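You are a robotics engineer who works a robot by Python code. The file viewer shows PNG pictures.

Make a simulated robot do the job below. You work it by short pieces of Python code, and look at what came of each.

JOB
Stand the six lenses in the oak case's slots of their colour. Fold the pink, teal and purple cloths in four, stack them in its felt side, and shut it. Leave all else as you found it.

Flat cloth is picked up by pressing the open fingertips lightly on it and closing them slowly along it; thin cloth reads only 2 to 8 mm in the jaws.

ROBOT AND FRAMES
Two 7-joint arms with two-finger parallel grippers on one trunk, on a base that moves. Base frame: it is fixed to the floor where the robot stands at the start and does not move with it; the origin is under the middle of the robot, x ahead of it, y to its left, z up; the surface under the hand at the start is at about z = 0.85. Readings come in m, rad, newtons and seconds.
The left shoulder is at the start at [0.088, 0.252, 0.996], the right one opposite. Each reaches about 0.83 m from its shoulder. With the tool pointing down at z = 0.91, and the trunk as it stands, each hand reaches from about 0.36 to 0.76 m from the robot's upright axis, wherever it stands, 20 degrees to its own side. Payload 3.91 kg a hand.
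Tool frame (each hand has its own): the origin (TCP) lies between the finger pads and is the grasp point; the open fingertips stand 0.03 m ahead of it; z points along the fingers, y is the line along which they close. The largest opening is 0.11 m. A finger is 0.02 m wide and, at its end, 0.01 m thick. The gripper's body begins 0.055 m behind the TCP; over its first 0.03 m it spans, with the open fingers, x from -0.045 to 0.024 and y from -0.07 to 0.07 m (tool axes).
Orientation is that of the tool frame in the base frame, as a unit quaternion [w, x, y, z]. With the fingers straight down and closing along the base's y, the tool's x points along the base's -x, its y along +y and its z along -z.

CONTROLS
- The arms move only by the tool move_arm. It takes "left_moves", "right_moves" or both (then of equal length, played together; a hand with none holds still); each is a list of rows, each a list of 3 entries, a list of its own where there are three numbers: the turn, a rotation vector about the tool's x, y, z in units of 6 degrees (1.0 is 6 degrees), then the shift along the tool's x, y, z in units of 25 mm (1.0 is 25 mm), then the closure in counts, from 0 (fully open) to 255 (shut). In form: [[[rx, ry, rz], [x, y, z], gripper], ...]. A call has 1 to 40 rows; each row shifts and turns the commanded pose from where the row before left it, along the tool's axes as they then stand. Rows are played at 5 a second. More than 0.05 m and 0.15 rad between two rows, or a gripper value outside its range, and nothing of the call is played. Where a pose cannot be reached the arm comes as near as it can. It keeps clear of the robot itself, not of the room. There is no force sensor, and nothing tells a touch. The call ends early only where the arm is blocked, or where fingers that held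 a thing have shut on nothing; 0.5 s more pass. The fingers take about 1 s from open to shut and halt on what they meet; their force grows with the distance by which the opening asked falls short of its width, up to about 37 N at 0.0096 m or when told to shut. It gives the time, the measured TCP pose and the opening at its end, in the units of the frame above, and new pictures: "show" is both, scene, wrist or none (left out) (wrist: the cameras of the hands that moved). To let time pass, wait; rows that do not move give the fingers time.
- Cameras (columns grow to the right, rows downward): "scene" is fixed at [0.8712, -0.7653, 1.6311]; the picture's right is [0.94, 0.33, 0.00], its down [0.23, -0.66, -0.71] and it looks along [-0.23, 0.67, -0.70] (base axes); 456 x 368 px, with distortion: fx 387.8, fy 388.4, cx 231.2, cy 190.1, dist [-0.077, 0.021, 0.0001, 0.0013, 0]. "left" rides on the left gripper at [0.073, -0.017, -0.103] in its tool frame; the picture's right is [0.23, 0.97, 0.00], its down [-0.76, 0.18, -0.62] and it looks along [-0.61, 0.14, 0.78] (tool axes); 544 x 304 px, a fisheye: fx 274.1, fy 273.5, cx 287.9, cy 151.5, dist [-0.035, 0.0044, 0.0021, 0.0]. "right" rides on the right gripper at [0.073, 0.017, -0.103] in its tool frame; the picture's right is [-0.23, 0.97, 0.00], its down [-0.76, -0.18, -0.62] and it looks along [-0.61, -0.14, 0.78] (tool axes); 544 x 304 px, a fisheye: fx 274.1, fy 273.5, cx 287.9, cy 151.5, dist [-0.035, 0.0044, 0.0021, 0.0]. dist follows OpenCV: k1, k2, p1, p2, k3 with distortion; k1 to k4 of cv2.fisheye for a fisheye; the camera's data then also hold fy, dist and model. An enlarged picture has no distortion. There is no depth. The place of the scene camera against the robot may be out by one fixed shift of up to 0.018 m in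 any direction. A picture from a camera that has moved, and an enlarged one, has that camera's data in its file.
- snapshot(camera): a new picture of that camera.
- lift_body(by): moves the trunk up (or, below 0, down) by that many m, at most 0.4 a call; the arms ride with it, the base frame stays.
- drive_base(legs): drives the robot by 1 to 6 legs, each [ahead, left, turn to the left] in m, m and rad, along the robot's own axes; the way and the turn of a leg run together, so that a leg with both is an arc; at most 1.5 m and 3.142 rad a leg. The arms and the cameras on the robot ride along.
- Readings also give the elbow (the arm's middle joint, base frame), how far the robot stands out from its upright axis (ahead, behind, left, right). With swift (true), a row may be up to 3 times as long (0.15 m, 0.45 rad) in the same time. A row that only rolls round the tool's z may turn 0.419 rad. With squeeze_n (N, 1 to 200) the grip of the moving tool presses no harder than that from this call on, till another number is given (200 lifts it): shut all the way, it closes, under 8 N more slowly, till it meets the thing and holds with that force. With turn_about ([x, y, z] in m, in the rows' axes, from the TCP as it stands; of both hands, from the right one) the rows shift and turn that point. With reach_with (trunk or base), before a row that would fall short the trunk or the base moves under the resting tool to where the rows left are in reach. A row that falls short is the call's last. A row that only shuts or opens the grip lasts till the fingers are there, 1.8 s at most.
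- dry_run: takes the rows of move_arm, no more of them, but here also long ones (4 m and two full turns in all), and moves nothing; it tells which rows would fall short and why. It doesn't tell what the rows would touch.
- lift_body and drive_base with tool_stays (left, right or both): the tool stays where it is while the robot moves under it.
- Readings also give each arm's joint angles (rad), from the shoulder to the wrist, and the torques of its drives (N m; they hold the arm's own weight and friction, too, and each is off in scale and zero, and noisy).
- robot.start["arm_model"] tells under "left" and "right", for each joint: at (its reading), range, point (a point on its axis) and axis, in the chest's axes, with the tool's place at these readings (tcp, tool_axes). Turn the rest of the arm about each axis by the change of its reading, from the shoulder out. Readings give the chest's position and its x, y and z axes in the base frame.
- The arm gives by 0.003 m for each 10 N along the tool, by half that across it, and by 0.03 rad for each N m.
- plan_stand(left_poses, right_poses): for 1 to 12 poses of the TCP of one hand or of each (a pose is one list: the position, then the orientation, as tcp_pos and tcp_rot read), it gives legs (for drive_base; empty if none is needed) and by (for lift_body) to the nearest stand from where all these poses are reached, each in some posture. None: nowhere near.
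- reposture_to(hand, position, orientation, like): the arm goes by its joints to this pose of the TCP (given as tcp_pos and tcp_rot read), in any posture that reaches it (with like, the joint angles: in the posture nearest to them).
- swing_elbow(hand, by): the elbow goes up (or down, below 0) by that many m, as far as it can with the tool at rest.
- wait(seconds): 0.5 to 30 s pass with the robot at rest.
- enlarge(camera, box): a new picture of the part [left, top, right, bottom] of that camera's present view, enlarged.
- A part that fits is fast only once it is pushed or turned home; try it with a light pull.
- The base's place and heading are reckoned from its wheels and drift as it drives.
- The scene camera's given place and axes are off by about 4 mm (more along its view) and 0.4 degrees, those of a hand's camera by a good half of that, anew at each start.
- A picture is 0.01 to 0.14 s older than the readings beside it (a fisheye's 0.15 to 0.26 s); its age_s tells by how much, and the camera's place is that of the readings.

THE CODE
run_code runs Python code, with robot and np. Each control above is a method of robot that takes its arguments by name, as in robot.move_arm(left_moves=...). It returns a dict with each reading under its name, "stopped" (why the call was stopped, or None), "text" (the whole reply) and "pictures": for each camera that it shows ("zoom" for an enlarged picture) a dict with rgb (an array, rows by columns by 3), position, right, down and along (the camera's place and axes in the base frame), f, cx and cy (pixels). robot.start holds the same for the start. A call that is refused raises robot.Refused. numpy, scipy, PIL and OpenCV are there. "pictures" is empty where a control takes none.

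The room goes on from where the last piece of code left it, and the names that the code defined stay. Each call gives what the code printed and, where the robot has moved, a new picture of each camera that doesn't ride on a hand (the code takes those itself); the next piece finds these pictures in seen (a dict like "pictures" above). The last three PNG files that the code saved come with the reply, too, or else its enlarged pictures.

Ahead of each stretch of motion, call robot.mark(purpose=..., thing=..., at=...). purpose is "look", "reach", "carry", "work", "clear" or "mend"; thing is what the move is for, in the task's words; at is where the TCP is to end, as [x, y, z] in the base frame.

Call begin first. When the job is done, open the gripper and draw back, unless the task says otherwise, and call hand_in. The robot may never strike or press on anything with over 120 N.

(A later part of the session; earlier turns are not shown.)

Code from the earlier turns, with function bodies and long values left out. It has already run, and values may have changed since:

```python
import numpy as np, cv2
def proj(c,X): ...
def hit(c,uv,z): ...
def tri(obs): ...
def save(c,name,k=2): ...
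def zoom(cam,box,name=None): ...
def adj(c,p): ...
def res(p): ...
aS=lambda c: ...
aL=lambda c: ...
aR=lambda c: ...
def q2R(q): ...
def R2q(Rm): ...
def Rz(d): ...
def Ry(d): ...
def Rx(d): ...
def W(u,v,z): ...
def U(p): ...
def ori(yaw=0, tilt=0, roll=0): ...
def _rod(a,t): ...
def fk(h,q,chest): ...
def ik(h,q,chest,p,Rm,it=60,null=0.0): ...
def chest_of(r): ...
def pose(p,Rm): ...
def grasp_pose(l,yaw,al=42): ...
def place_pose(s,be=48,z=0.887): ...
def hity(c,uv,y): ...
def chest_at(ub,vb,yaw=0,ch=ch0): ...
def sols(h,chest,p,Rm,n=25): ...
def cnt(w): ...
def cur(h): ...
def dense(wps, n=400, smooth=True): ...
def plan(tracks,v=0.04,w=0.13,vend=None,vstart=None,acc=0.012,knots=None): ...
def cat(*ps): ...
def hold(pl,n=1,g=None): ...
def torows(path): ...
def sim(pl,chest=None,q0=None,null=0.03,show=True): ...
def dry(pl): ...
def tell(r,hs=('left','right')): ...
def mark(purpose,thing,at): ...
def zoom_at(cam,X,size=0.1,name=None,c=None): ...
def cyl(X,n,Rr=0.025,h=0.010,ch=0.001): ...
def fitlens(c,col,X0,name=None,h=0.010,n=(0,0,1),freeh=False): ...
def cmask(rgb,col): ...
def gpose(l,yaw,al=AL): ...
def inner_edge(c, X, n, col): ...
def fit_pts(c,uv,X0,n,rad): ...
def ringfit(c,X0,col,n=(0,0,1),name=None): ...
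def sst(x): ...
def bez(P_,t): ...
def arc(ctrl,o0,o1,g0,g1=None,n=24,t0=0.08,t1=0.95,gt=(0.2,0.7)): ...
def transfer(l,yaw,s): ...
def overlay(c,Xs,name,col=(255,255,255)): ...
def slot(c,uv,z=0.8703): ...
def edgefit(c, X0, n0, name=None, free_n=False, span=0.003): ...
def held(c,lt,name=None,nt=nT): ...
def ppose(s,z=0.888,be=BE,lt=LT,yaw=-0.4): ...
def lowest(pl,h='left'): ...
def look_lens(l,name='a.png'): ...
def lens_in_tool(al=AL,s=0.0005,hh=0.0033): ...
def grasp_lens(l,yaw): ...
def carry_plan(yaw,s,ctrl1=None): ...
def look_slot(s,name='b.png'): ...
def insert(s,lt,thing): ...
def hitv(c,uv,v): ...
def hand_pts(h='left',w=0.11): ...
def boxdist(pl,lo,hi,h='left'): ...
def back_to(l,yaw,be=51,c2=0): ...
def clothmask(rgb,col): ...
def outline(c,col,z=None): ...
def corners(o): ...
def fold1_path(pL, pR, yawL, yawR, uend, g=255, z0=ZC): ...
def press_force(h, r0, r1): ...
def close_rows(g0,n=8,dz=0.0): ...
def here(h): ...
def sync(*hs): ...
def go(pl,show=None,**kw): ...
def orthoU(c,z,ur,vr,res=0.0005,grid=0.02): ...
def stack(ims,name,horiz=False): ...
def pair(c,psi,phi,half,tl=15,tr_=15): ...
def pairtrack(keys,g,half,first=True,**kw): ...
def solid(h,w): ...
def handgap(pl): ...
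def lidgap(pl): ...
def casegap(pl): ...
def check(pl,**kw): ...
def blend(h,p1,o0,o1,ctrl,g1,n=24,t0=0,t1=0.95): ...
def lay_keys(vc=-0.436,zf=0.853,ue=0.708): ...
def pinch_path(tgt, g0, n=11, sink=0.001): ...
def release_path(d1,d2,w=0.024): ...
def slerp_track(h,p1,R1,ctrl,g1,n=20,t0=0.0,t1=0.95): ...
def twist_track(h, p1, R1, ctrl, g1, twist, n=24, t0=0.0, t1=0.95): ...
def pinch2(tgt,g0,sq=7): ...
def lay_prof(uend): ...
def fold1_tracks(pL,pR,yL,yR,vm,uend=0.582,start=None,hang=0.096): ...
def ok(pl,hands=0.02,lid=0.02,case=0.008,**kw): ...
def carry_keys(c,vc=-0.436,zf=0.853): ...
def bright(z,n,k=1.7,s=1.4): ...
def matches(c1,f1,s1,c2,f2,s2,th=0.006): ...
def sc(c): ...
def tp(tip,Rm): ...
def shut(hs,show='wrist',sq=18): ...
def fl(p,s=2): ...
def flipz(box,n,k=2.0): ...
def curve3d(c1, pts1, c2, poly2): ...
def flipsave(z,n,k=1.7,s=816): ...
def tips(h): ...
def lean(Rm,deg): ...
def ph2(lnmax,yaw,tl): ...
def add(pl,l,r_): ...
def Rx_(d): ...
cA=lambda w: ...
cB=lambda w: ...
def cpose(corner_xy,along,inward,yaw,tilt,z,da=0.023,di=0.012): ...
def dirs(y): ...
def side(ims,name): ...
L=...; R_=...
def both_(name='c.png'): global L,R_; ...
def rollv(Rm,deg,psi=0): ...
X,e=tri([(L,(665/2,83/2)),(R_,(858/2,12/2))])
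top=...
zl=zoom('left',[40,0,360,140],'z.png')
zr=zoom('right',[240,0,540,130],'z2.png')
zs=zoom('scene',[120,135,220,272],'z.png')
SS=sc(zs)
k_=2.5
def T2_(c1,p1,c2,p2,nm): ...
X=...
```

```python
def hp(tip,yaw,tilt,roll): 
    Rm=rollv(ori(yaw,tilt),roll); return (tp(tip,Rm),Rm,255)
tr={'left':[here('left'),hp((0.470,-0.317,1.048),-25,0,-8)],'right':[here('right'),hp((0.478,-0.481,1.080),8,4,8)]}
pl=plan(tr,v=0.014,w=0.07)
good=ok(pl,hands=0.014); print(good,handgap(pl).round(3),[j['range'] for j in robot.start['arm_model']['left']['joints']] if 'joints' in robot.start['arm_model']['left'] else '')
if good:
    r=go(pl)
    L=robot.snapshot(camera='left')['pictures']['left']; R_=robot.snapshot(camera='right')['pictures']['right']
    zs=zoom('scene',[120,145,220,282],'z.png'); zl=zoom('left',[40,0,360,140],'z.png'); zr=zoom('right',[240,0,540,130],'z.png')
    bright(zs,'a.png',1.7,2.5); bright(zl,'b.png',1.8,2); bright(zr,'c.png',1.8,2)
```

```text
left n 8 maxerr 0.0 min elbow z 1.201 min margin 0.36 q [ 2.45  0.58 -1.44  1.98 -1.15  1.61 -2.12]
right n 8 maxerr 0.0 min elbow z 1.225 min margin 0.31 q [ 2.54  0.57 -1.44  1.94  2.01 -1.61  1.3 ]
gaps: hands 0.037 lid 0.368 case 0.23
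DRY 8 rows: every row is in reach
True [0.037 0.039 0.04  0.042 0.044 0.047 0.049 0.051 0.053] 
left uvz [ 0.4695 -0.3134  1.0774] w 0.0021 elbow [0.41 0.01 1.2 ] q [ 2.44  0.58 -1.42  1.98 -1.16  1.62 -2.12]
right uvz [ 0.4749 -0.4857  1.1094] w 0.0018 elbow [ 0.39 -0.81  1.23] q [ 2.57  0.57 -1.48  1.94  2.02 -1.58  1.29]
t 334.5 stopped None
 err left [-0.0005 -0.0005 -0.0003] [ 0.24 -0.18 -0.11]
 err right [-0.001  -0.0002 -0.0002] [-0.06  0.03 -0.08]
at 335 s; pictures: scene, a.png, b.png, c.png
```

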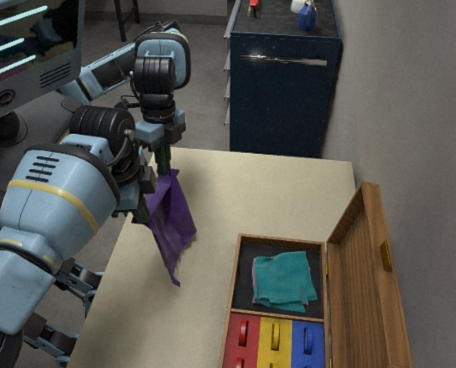

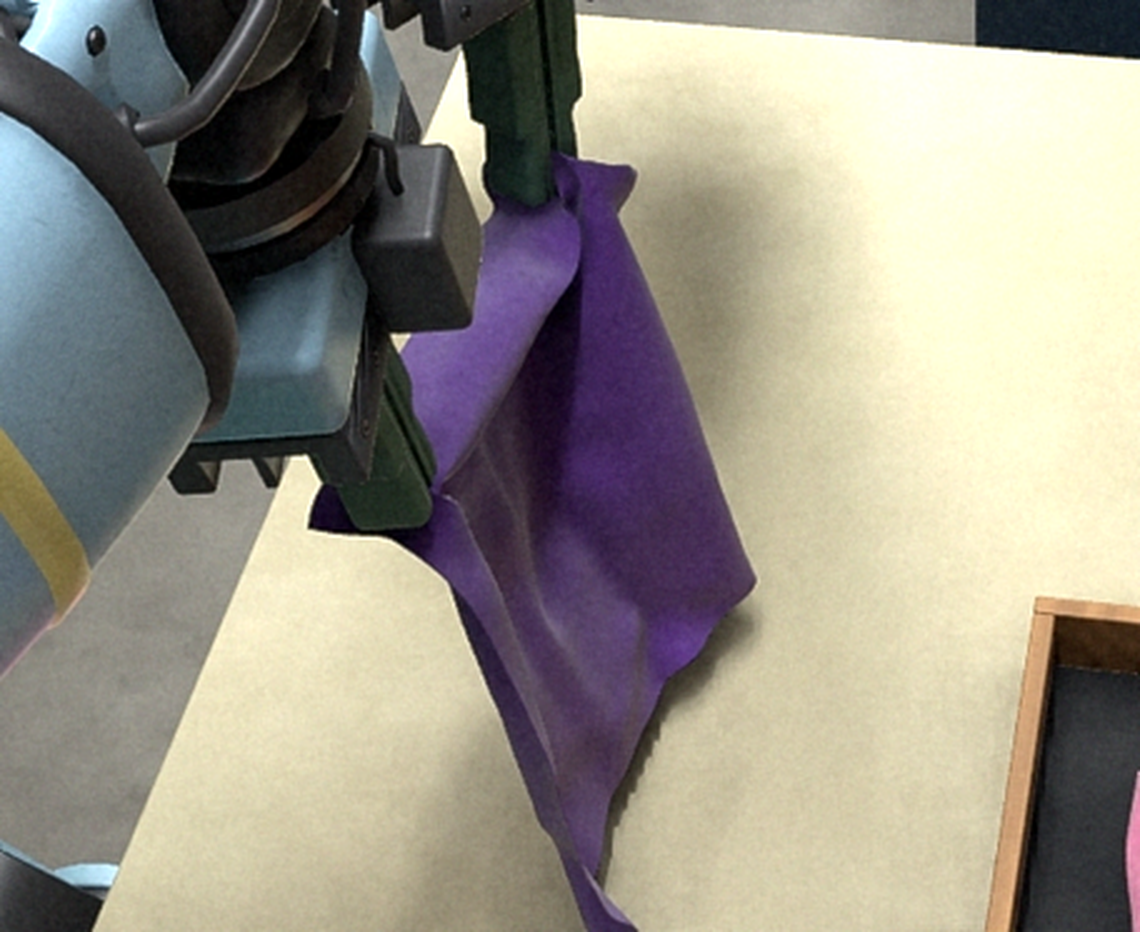

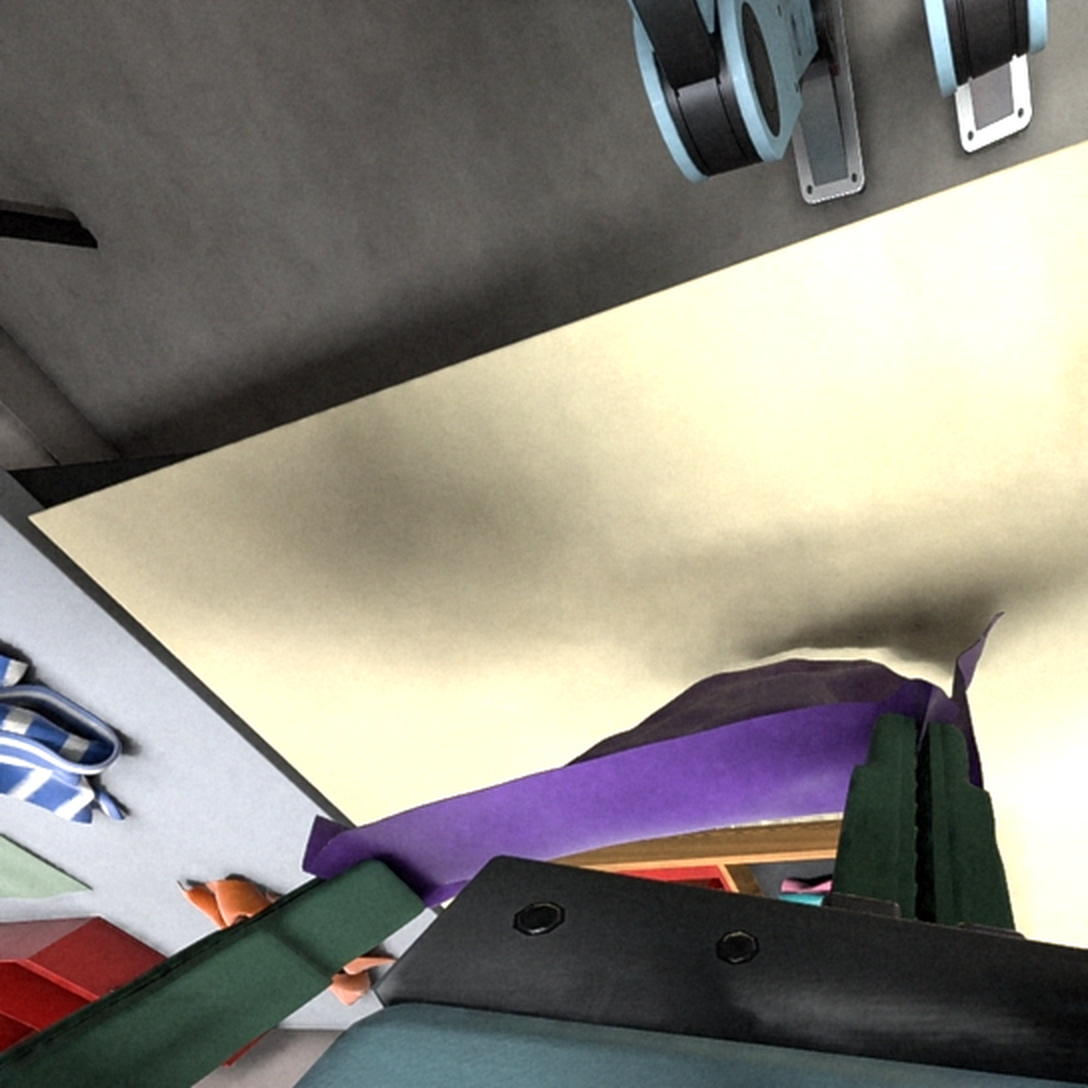

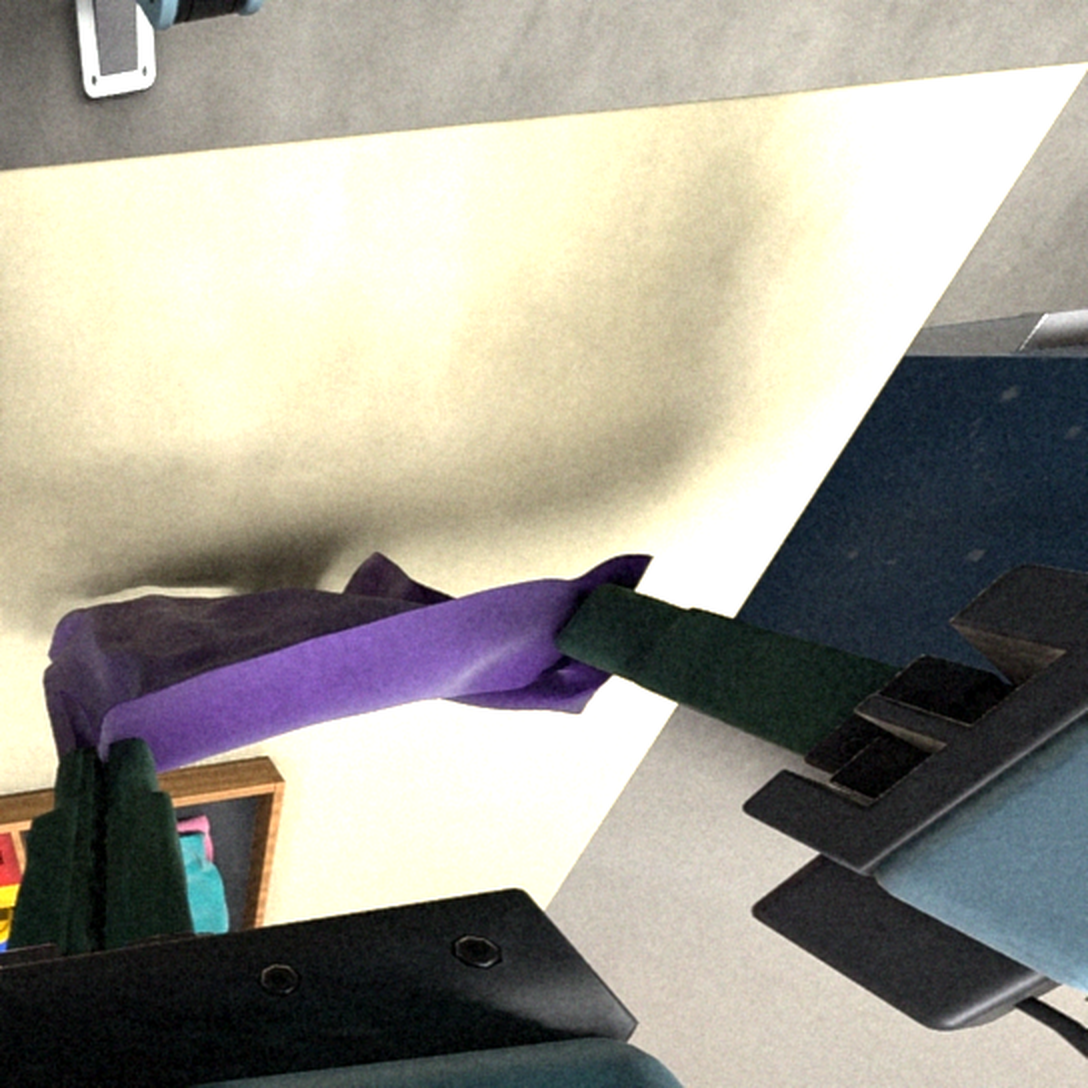

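```python
SS=sc(zs)
T2_(zl,(1003/2,613/2),zr,(377/2,552/2),'C')
T2_(SS,(756/k_,582/k_),zl,(953/2,703/2),'ridge bottom?')
T2_(SS,(637/k_,172/k_),zr,(583/2,713/2),'top bunch')
T2_(zl,(720/2,673/2),zr,(68/2,612/2),'bulge')
zs2=zoom('scene',[150,240,210,295],'z.png'); bright(zs2,'a.png',1.7,2)
zs3=zoom('scene',[150,160,195,200],'z.png'); bright(zs3,'b.png',1.9,2)
zr3=zoom('right',[420,40,544,150],'z.png'); bright(zr3,'c.png',2.0,1.6)
for nm,px in [('ridge',(756,582)),('e1',(700,655)),('e2',(660,690)),('e3',(600,870))]:
    for z in (0.85,0.865,0.88,0.895):
        X=hit(SS,(px[0]/k_,px[1]/k_),z); print(nm,U(X).round(3),(proj(zl,X)*2).round(0),(proj(zr,X)*2).round(0))
```

```text
C [ 0.494 -0.299  0.878] [0.0012, 0.0012]
ridge bottom? [ 0.538 -0.334  0.877] [0.0013, 0.0013]
top bunch [ 0.504 -0.312  1.052] [0.0004, 0.0004]
bulge [ 0.506 -0.477  0.865] [0.0013, 0.0013]
ridge [[ 0.532 -0.314  0.85 ]] [[987. 666.]] [[321. 606.]]
ridge [[ 0.535 -0.326  0.865]] [[966. 685.]] [[312. 622.]]
ridge [[ 0.538 -0.338  0.88 ]] [[945. 704.]] [[302. 639.]]
ridge [[ 0.542 -0.35   0.895]] [[923. 724.]] [[292. 657.]]
e1 [[ 0.518 -0.35   0.85 ]] [[923. 654.]] [[268. 592.]]
e1 [[ 0.521 -0.362  0.865]] [[903. 672.]] [[258. 609.]]
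e1 [[ 0.525 -0.373  0.88 ]] [[882. 692.]] [[248. 626.]]
e1 [[ 0.529 -0.384  0.895]] [[860. 712.]] [[237. 644.]]
e2 [[ 0.507 -0.368  0.85 ]] [[891. 641.]] [[242. 577.]]
e2 [[ 0.511 -0.379  0.865]] [[871. 659.]] [[231. 594.]]
e2 [[ 0.514 -0.39   0.88 ]] [[850. 679.]] [[221. 612.]]
e2 [[ 0.518 -0.401  0.895]] [[827. 699.]] [[209. 631.]]
e3 [[ 0.503 -0.446  0.85 ]] [[772. 655.]] [[116. 590.]]
e3 [[ 0.507 -0.455  0.865]] [[753. 673.]] [[105. 607.]]
e3 [[ 0.511 -0.465  0.88 ]] [[733. 691.]] [[ 93. 625.]]
e3 [[ 0.515 -0.474  0.895]] [[711. 711.]] [[ 81. 644.]]
at 335 s; pictures: b.png, z.png, c.png
```

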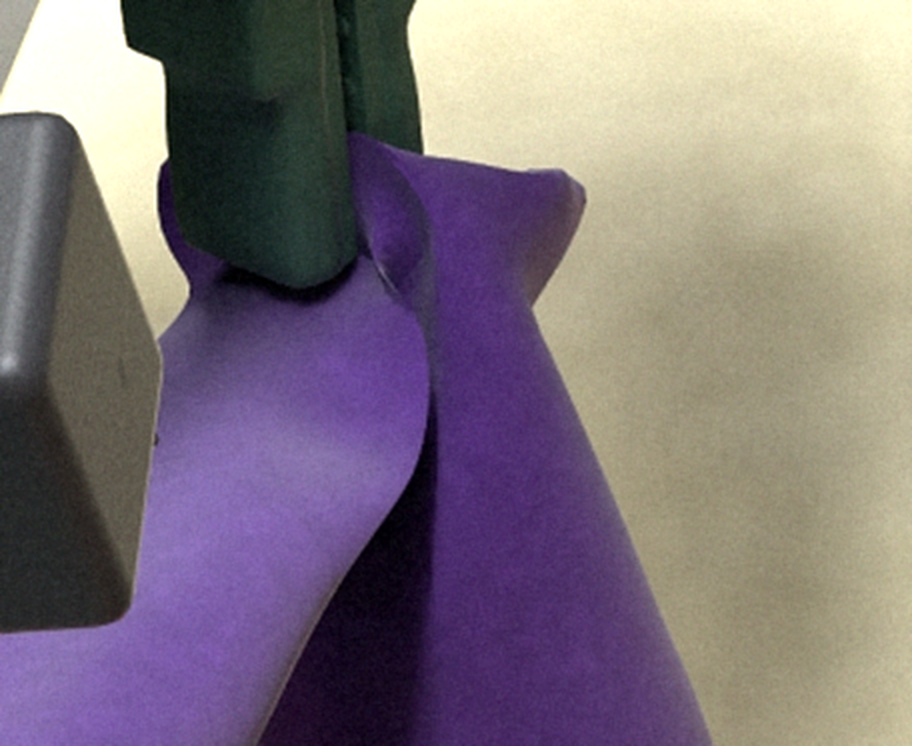

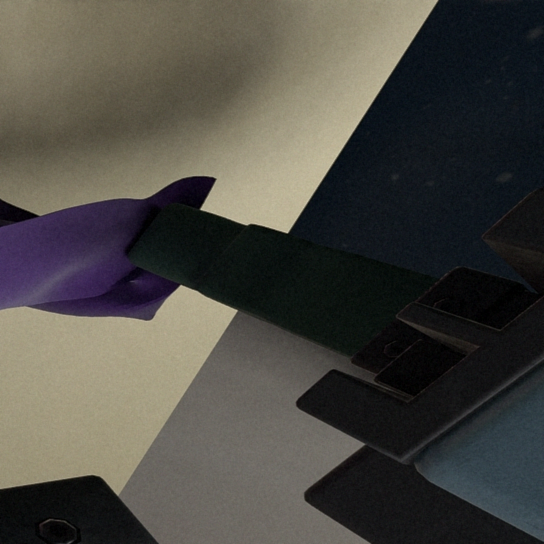

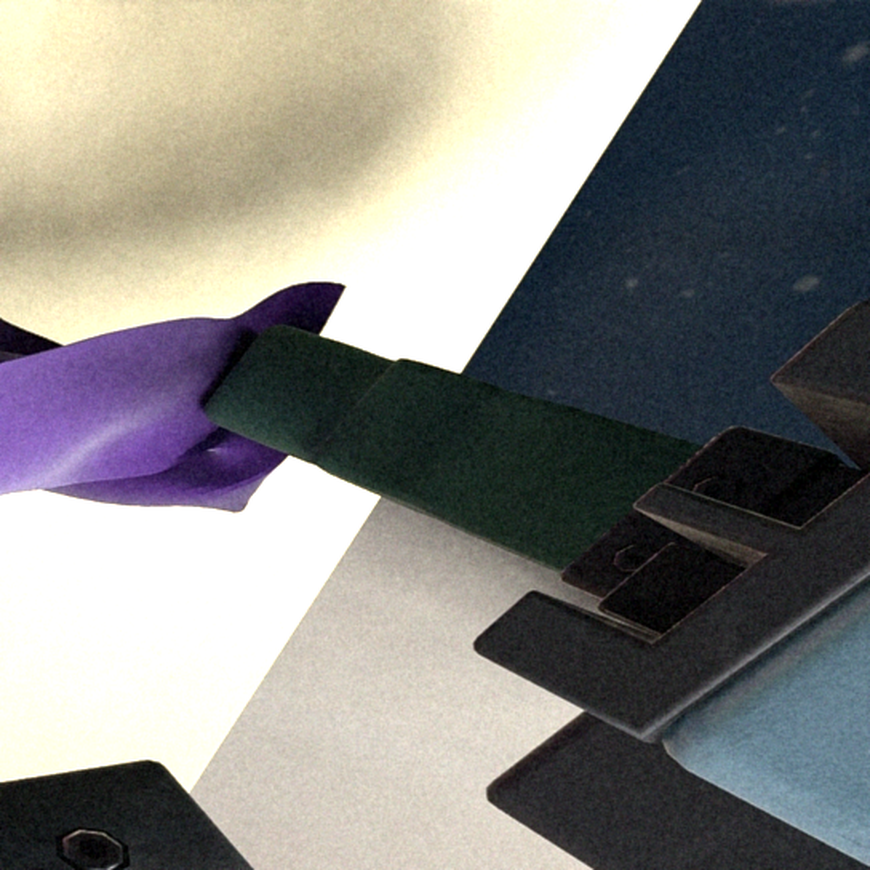

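```python
bright(zs2,'a.png',1.7,2)
KS=[(0.450,1.082,0),(0.424,1.079,0),(0.428,1.064,0),(0.450,1.048,-0.002),(0.483,1.02,-0.006),(0.52,0.987,-0.011),(0.553,0.960,-0.015),(0.567,0.948,-0.016)]
tr={'left':[here('left')],'right':[here('right')]}
for i,(u_,z_,dv) in enumerate(KS):
    dz=0.033+0.005*min(1,i/2)
    tr['left'].append(hp((u_-0.008,-0.317+dv,z_-dz),-25,0,-8)); tr['right'].append(hp((u_,-0.480+dv,z_),8,4,8))
pl=plan(tr,v=[0.010,0.010,0.010,0.012,0.015,0.015,0.013,0.01])
good=ok(pl,hands=0.014); print(good,len(pl['left']))
```

```text
left n 22 maxerr 0.0 min elbow z 1.111 min margin 0.34 q [ 2.15  0.49 -1.54  1.76 -1.48  1.49 -2.31]
right n 22 maxerr 0.0 min elbow z 1.136 min margin 0.39 q [ 2.23  0.57 -1.53  1.8   1.69 -1.49  1.1 ]
gaps: hands 0.052 lid 0.256 case 0.074
DRY 22 rows: every row is in reach
True 23
at 335 s; pictures: scene, a.png
```

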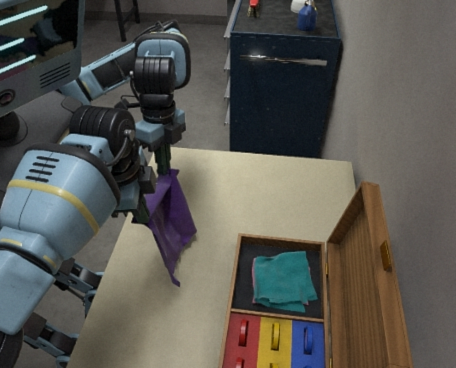

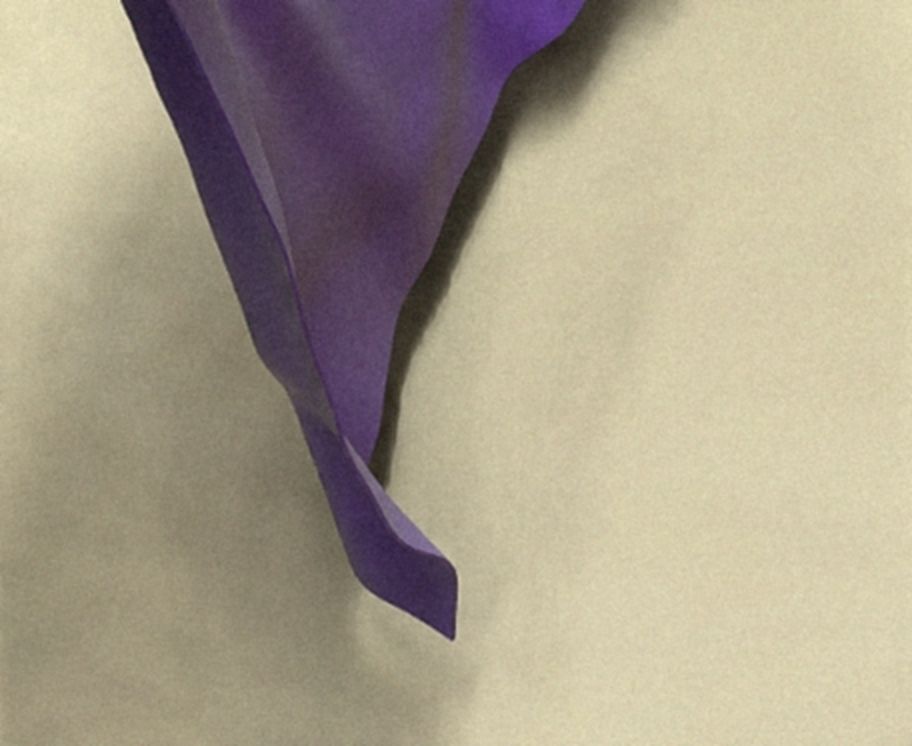

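```python
KS=[(0.450,1.084,0),(0.422,1.082,0),(0.426,1.066,0),(0.450,1.050,0.001),(0.485,1.022,-0.002),(0.52,0.988,-0.008),(0.553,0.960,-0.013),(0.567,0.948,-0.015)]
tr={'left':[here('left')],'right':[here('right')]}
for i,(u_,z_,dv) in enumerate(KS):
    dz=0.033+0.005*min(1,i/2)
    tr['left'].append(hp((u_-0.008,-0.317+dv,z_-dz),-25,0,-8)); tr['right'].append(hp((u_,-0.480+dv,z_),8,4,8))
pl=plan(tr,v=[0.011,0.011,0.010,0.013,0.016,0.016,0.013,0.01])
if ok(pl,hands=0.014):
    mark('work','purple cloth',pl['left'][-1][0])
    r=go(pl)
    both_()
    zs=zoom('scene',[135,175,245,300],'z.png'); bright(zs,'a.png',1.6,2.2)
```

```text
left n 21 maxerr 0.0 min elbow z 1.111 min margin 0.34 q [ 2.14  0.5  -1.54  1.76 -1.48  1.49 -2.31]
right n 21 maxerr 0.0 min elbow z 1.137 min margin 0.39 q [ 2.23  0.57 -1.54  1.8   1.69 -1.49  1.11]
gaps: hands 0.052 lid 0.256 case 0.074
DRY 21 rows: every row is in reach
left uvz [ 0.5592 -0.3277  0.9388] w 0.0021 elbow [ 0.44 -0.02  1.13] q [ 2.21  0.5  -1.62  1.76 -1.44  1.43 -2.31]
right uvz [ 0.5645 -0.4997  0.9768] w 0.0021 elbow [ 0.42 -0.81  1.16] q [ 2.34  0.56 -1.66  1.81  1.76 -1.4   1.09]
t 339.9 stopped None
 err left [ 0.0002  0.0001 -0.0009] [ 0.26 -0.06  0.01]
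 err right [-0.0004 -0.0003 -0.0008] [-0.04 -0.08 -0.09]
at 340 s; pictures: scene, c.png, z.png, a.png
```

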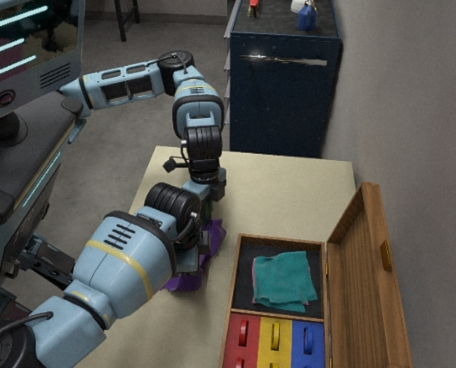

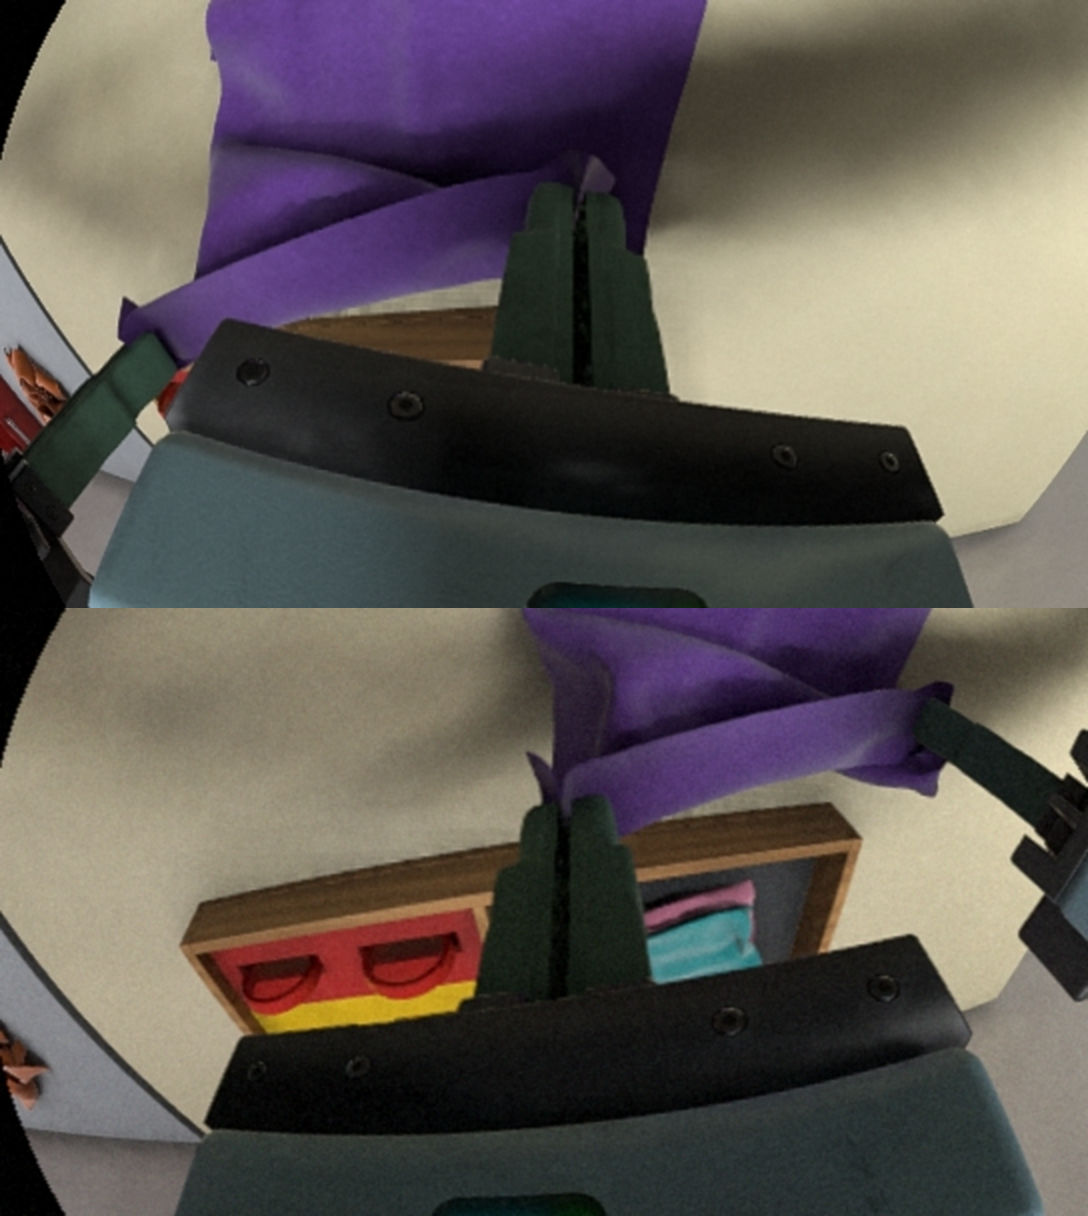

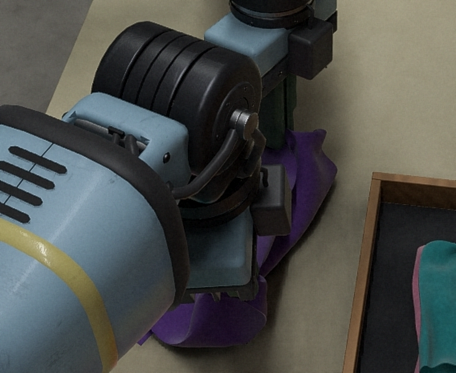

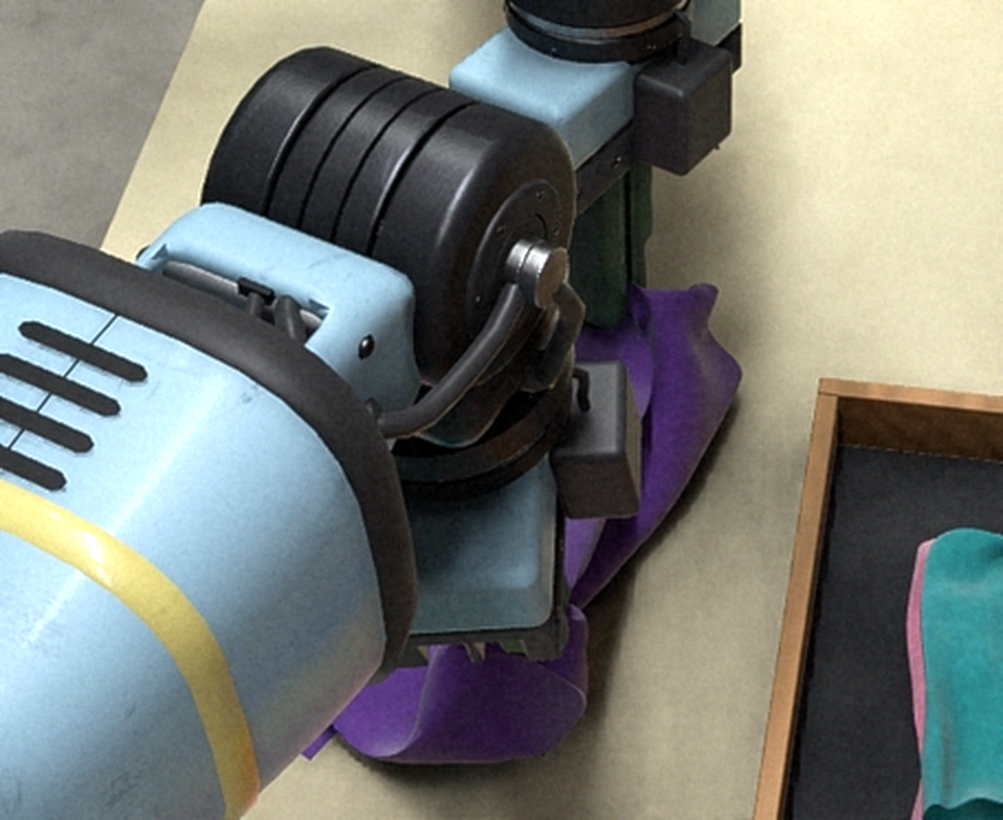

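```python
zl=zoom('left',[70,0,400,60],'z.png'); zr=zoom('right',[200,0,520,60],'z.png')
bright(zl,'b.png',1.5,2); bright(zr,'c.png',1.5,2)
ur,vr=(0.40,0.65),(-0.56,-0.24)
side([orthoU(zl,0.848,ur,vr,0.0005),orthoU(zr,0.848,ur,vr,0.0005)],'a.png')
```

```text
at 340 s; pictures: b.png, c.png, a.png
```

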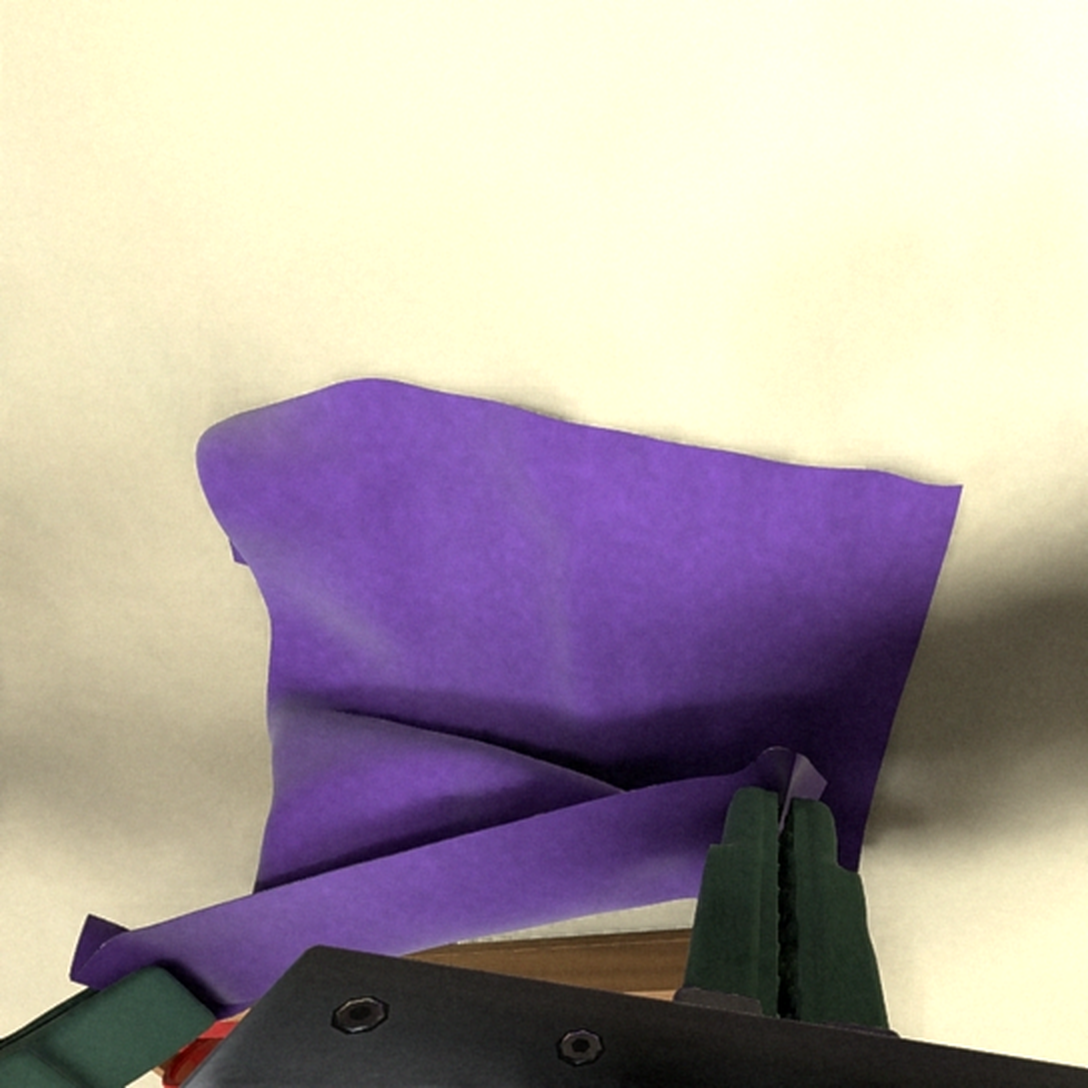

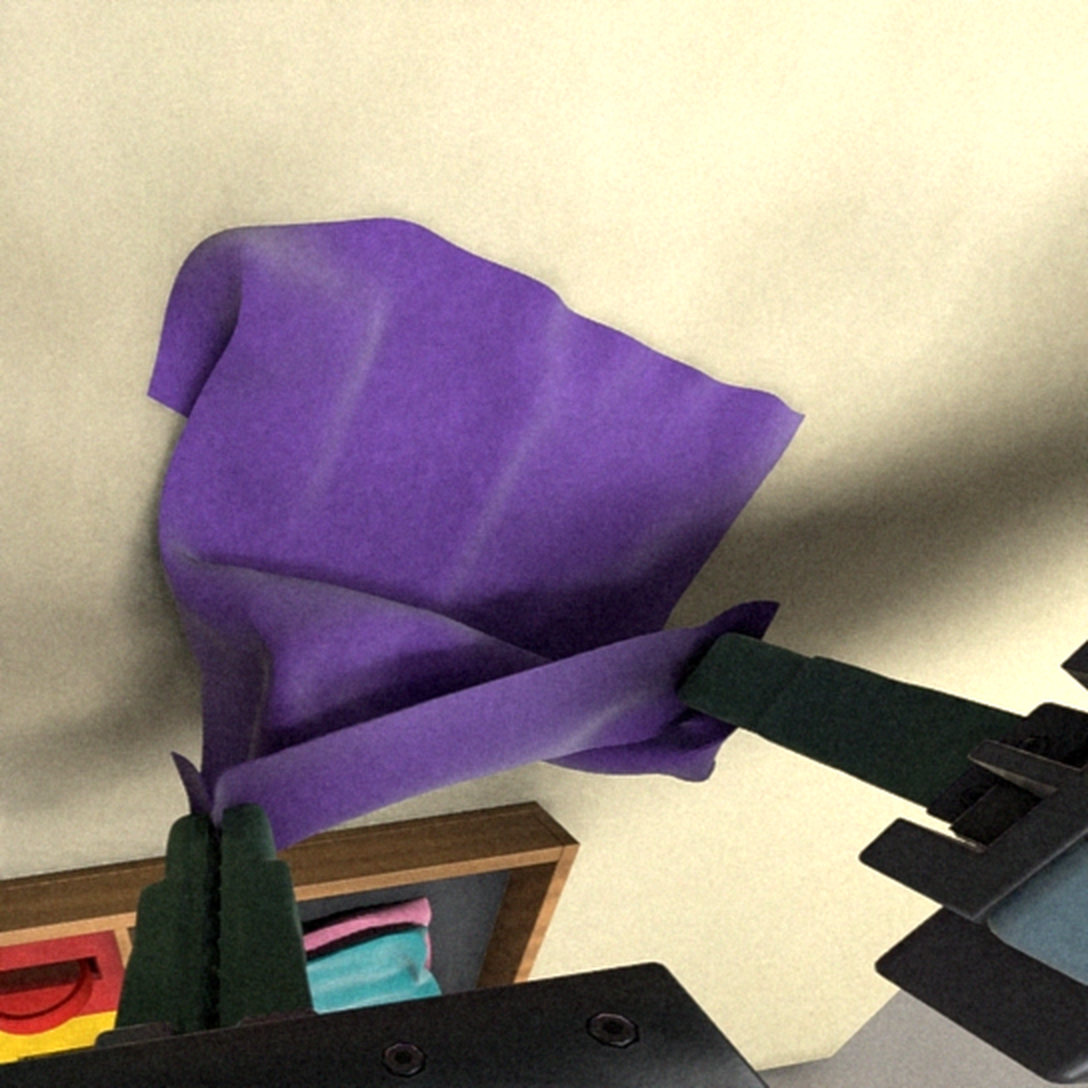

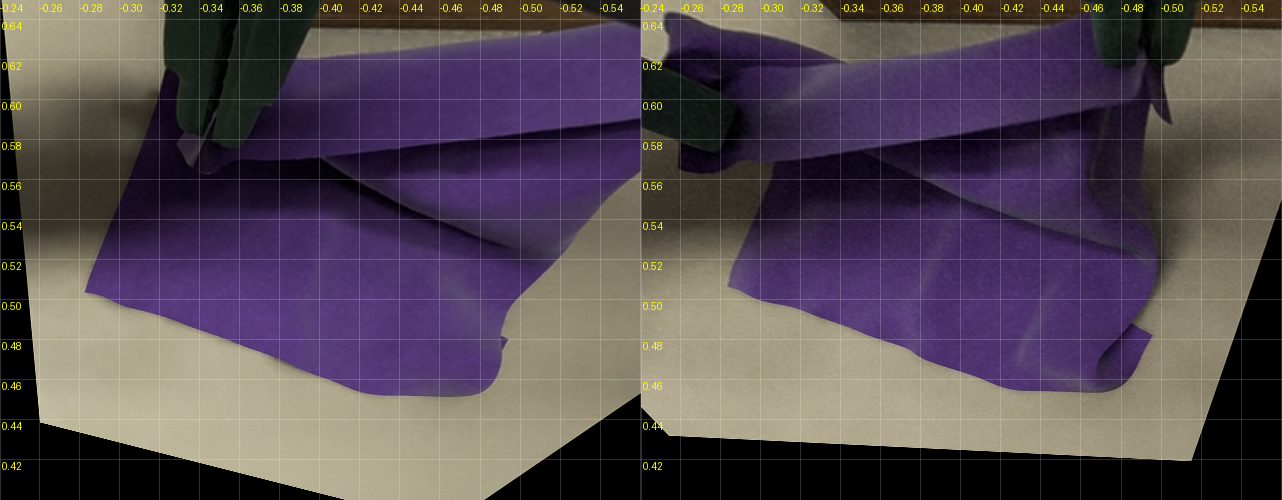

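```python
tr={'left':[here('left'),hp((0.562,-0.328,0.908),-18,0,-8),hp((0.568,-0.324,0.906),-10,0,-8)],'right':[here('right'),hp((0.612,-0.477,0.944),12,6,8),hp((0.658,-0.452,0.942),18,8,8)]}
pl=plan(tr,v=0.011)
print([round(float(np.linalg.norm((a[0]+a[1][:,2]*0.03)-(b[0]+b[1][:,2]*0.03))),3) for a,b in zip(pl['left'],pl['right'])])
if ok(pl,hands=0.014):
    mark('mend','purple cloth',pl['right'][-1][0])
    r=go(pl)
    zl=zoom('left',[70,0,400,60],'z.png'); zr=zoom('right',[200,0,520,60],'z.png')
    zs=zoom('scene',[135,175,255,300],'z.png')
    bright(zl,'b.png',1.4,1.6); bright(zr,'c.png',1.4,1.6); bright(zs,'a.png',1.6,2.0)
```

```text
[0.168, 0.166, 0.164, 0.163, 0.162, 0.161, 0.161, 0.16, 0.16, 0.16, 0.161]
left n 10 maxerr 0.0 min elbow z 1.124 min margin 0.58 q [ 2.2   0.51 -1.61  1.74 -1.44  1.43 -2.09]
right n 10 maxerr 0.0 min elbow z 1.138 min margin 0.61 q [ 2.23  0.36 -1.59  1.41  1.67 -1.39  0.75]
gaps: hands 0.041 lid 0.178 case 0.057
DRY 10 rows: every row is in reach
left uvz [ 0.5679 -0.3198  0.9351] w 0.0021 elbow [ 0.44 -0.01  1.12] q [ 2.21  0.51 -1.62  1.74 -1.43  1.43 -2.09]
right uvz [ 0.6531 -0.4575  0.9714] w 0.0021 elbow [ 0.45 -0.74  1.15] q [ 2.28  0.36 -1.66  1.41  1.72 -1.35  0.74]
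t 342.5 stopped None
 err left [-0.0001  0.     -0.0006] [ 0.07 -0.02 -0.15]
 err right [-0.0009 -0.0001  0.0002] [-0.13  0.03 -0.11]
at 343 s; pictures: scene, b.png, c.png, a.png
```

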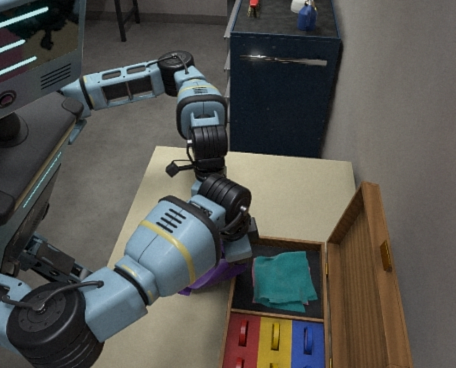

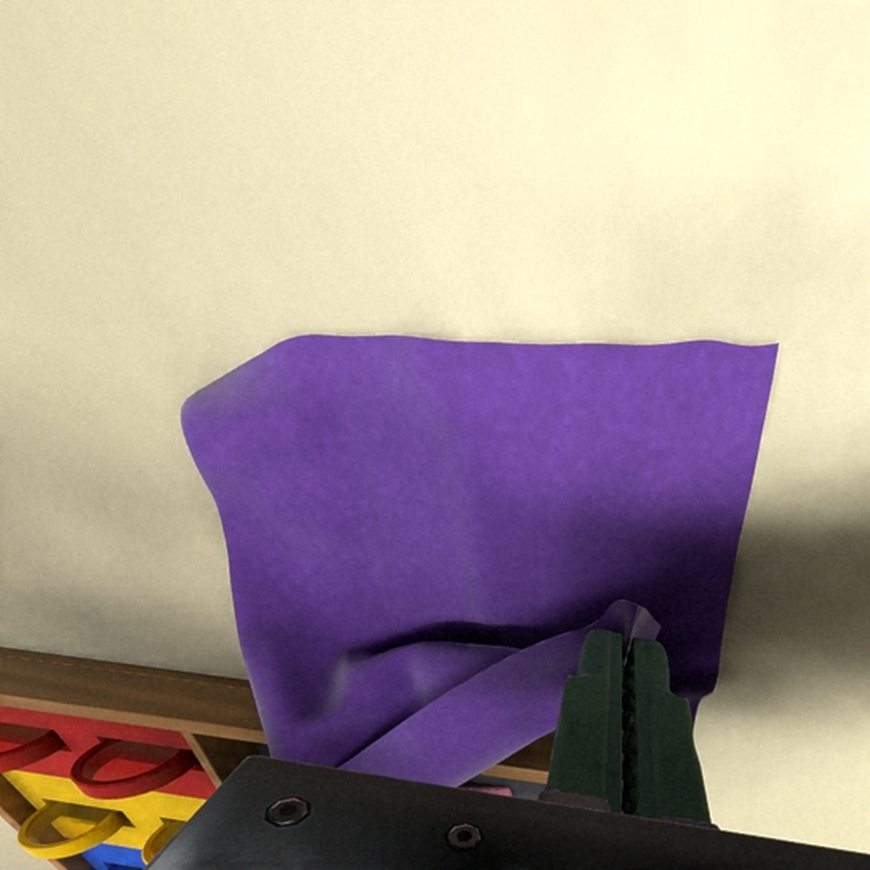

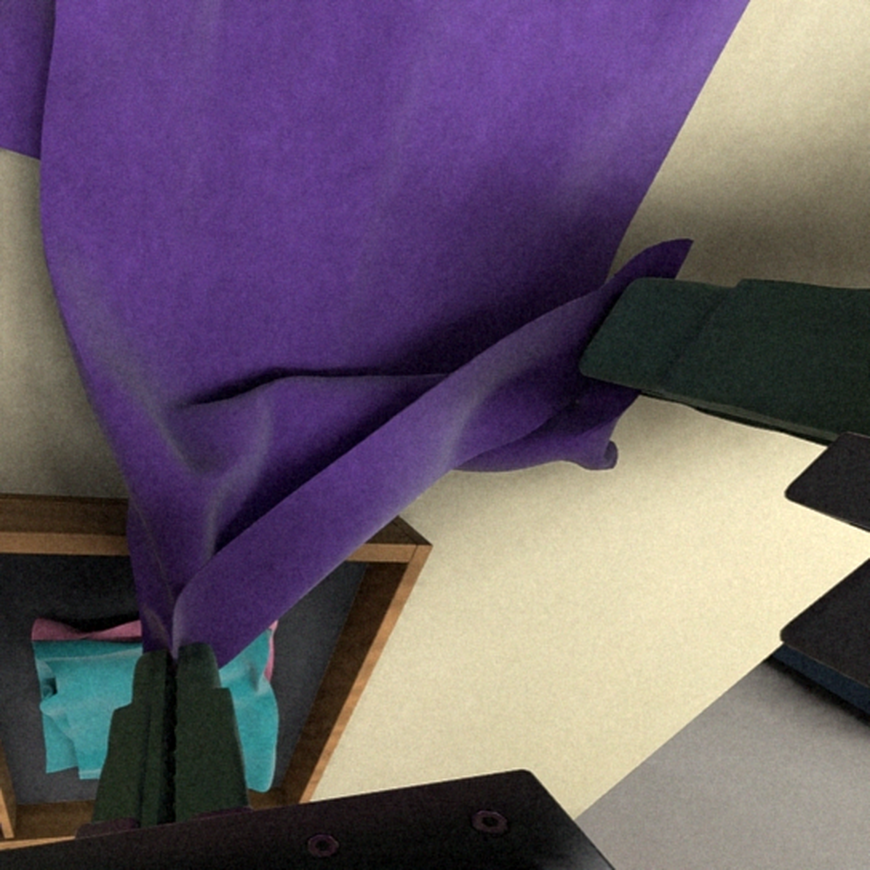

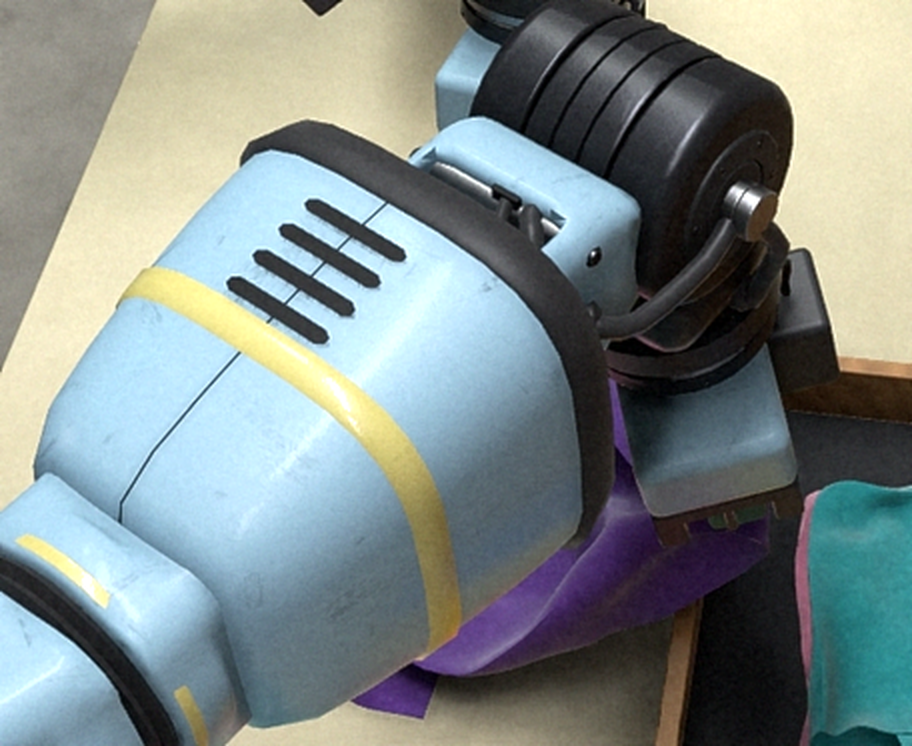

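```python
zr=zoom('right',[150,0,544,10],'z.png'); bright(zr,'c.png',1.4,1.8)
ur,vr=(0.42,0.68),(-0.56,-0.24)
side([orthoU(zl,0.848,ur,vr,0.0005),orthoU(zr,0.848,ur,vr,0.0005)],'a.png')
zs2=zoom('scene',[165,265,215,305],'z.png'); bright(zs2,'b.png',1.7,2)
```

```text
at 343 s; pictures: a.png, z.png, b.png
```

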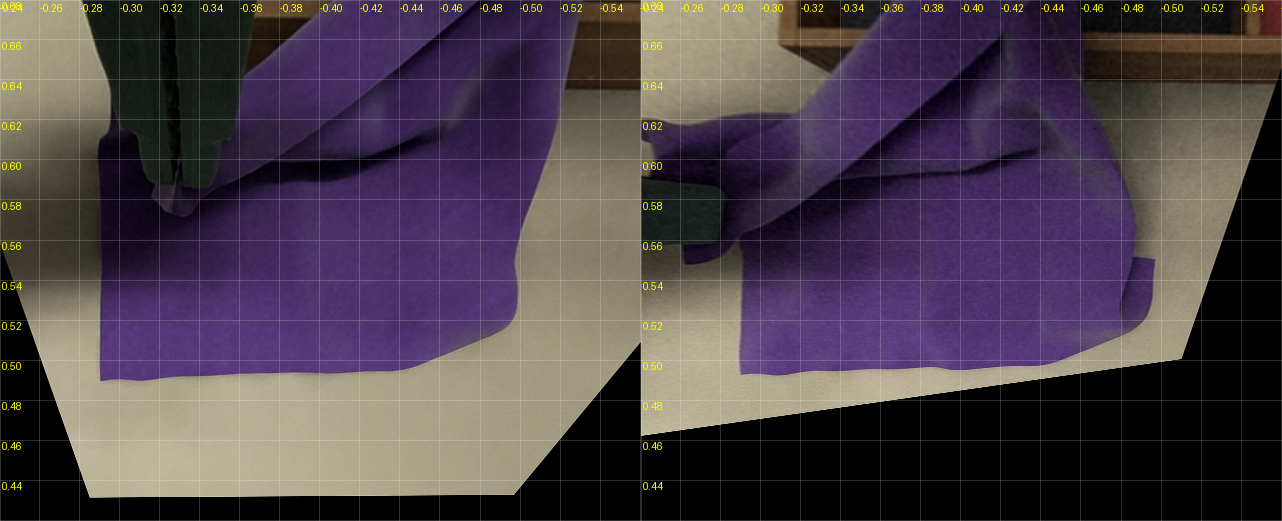

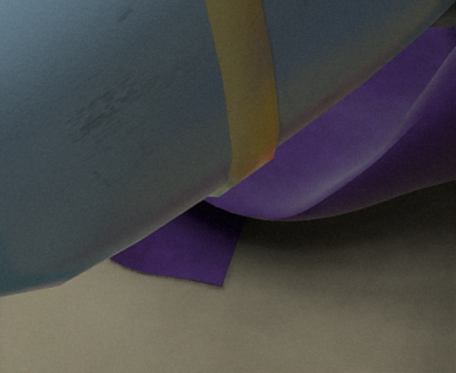

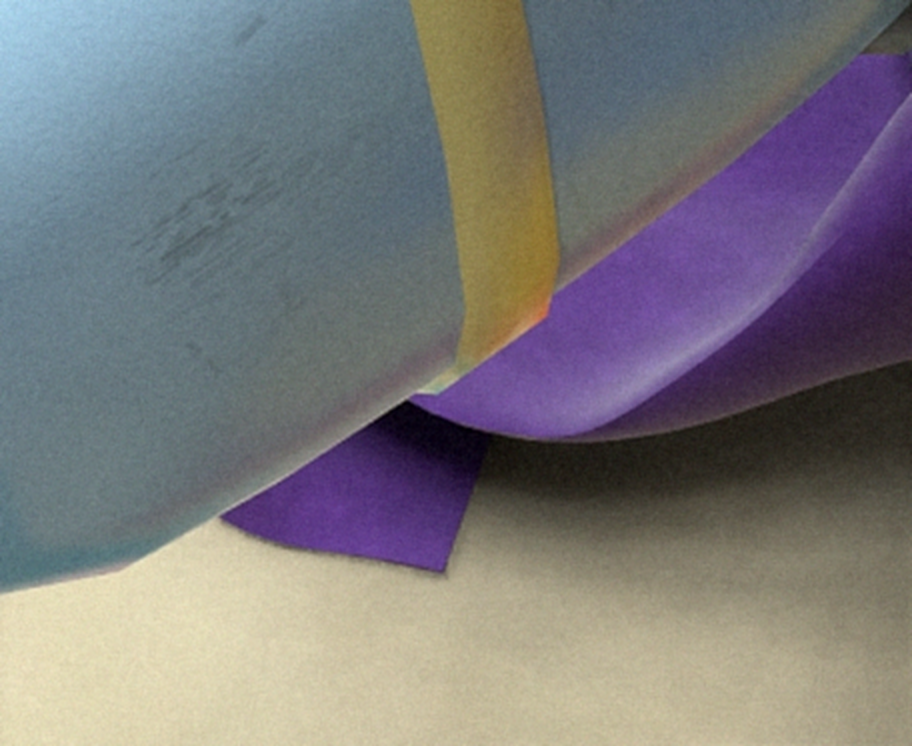

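```python
bright(zr,'a.png',1.4,1.8)
print(proj(robot.snapshot(camera='right')['pictures']['right'],W(0.53,-0.48,0.855)[None]),proj(robot.snapshot(camera='left')['pictures']['left'],W(0.53,-0.48,0.855)[None]))
zr2=zoom('right',[170,0,400,6],'z.png'); bright(zr2,'b.png',1.5,1.6)
zl2=zoom('left',[60,0,230,20],'z.png'); bright(zl2,'c.png',1.5,1.6)
```

```text
[[ 241.3702 -109.7212]] [[114.4819  28.9422]]
at 343 s; pictures: b.png, z.png, c.png
```

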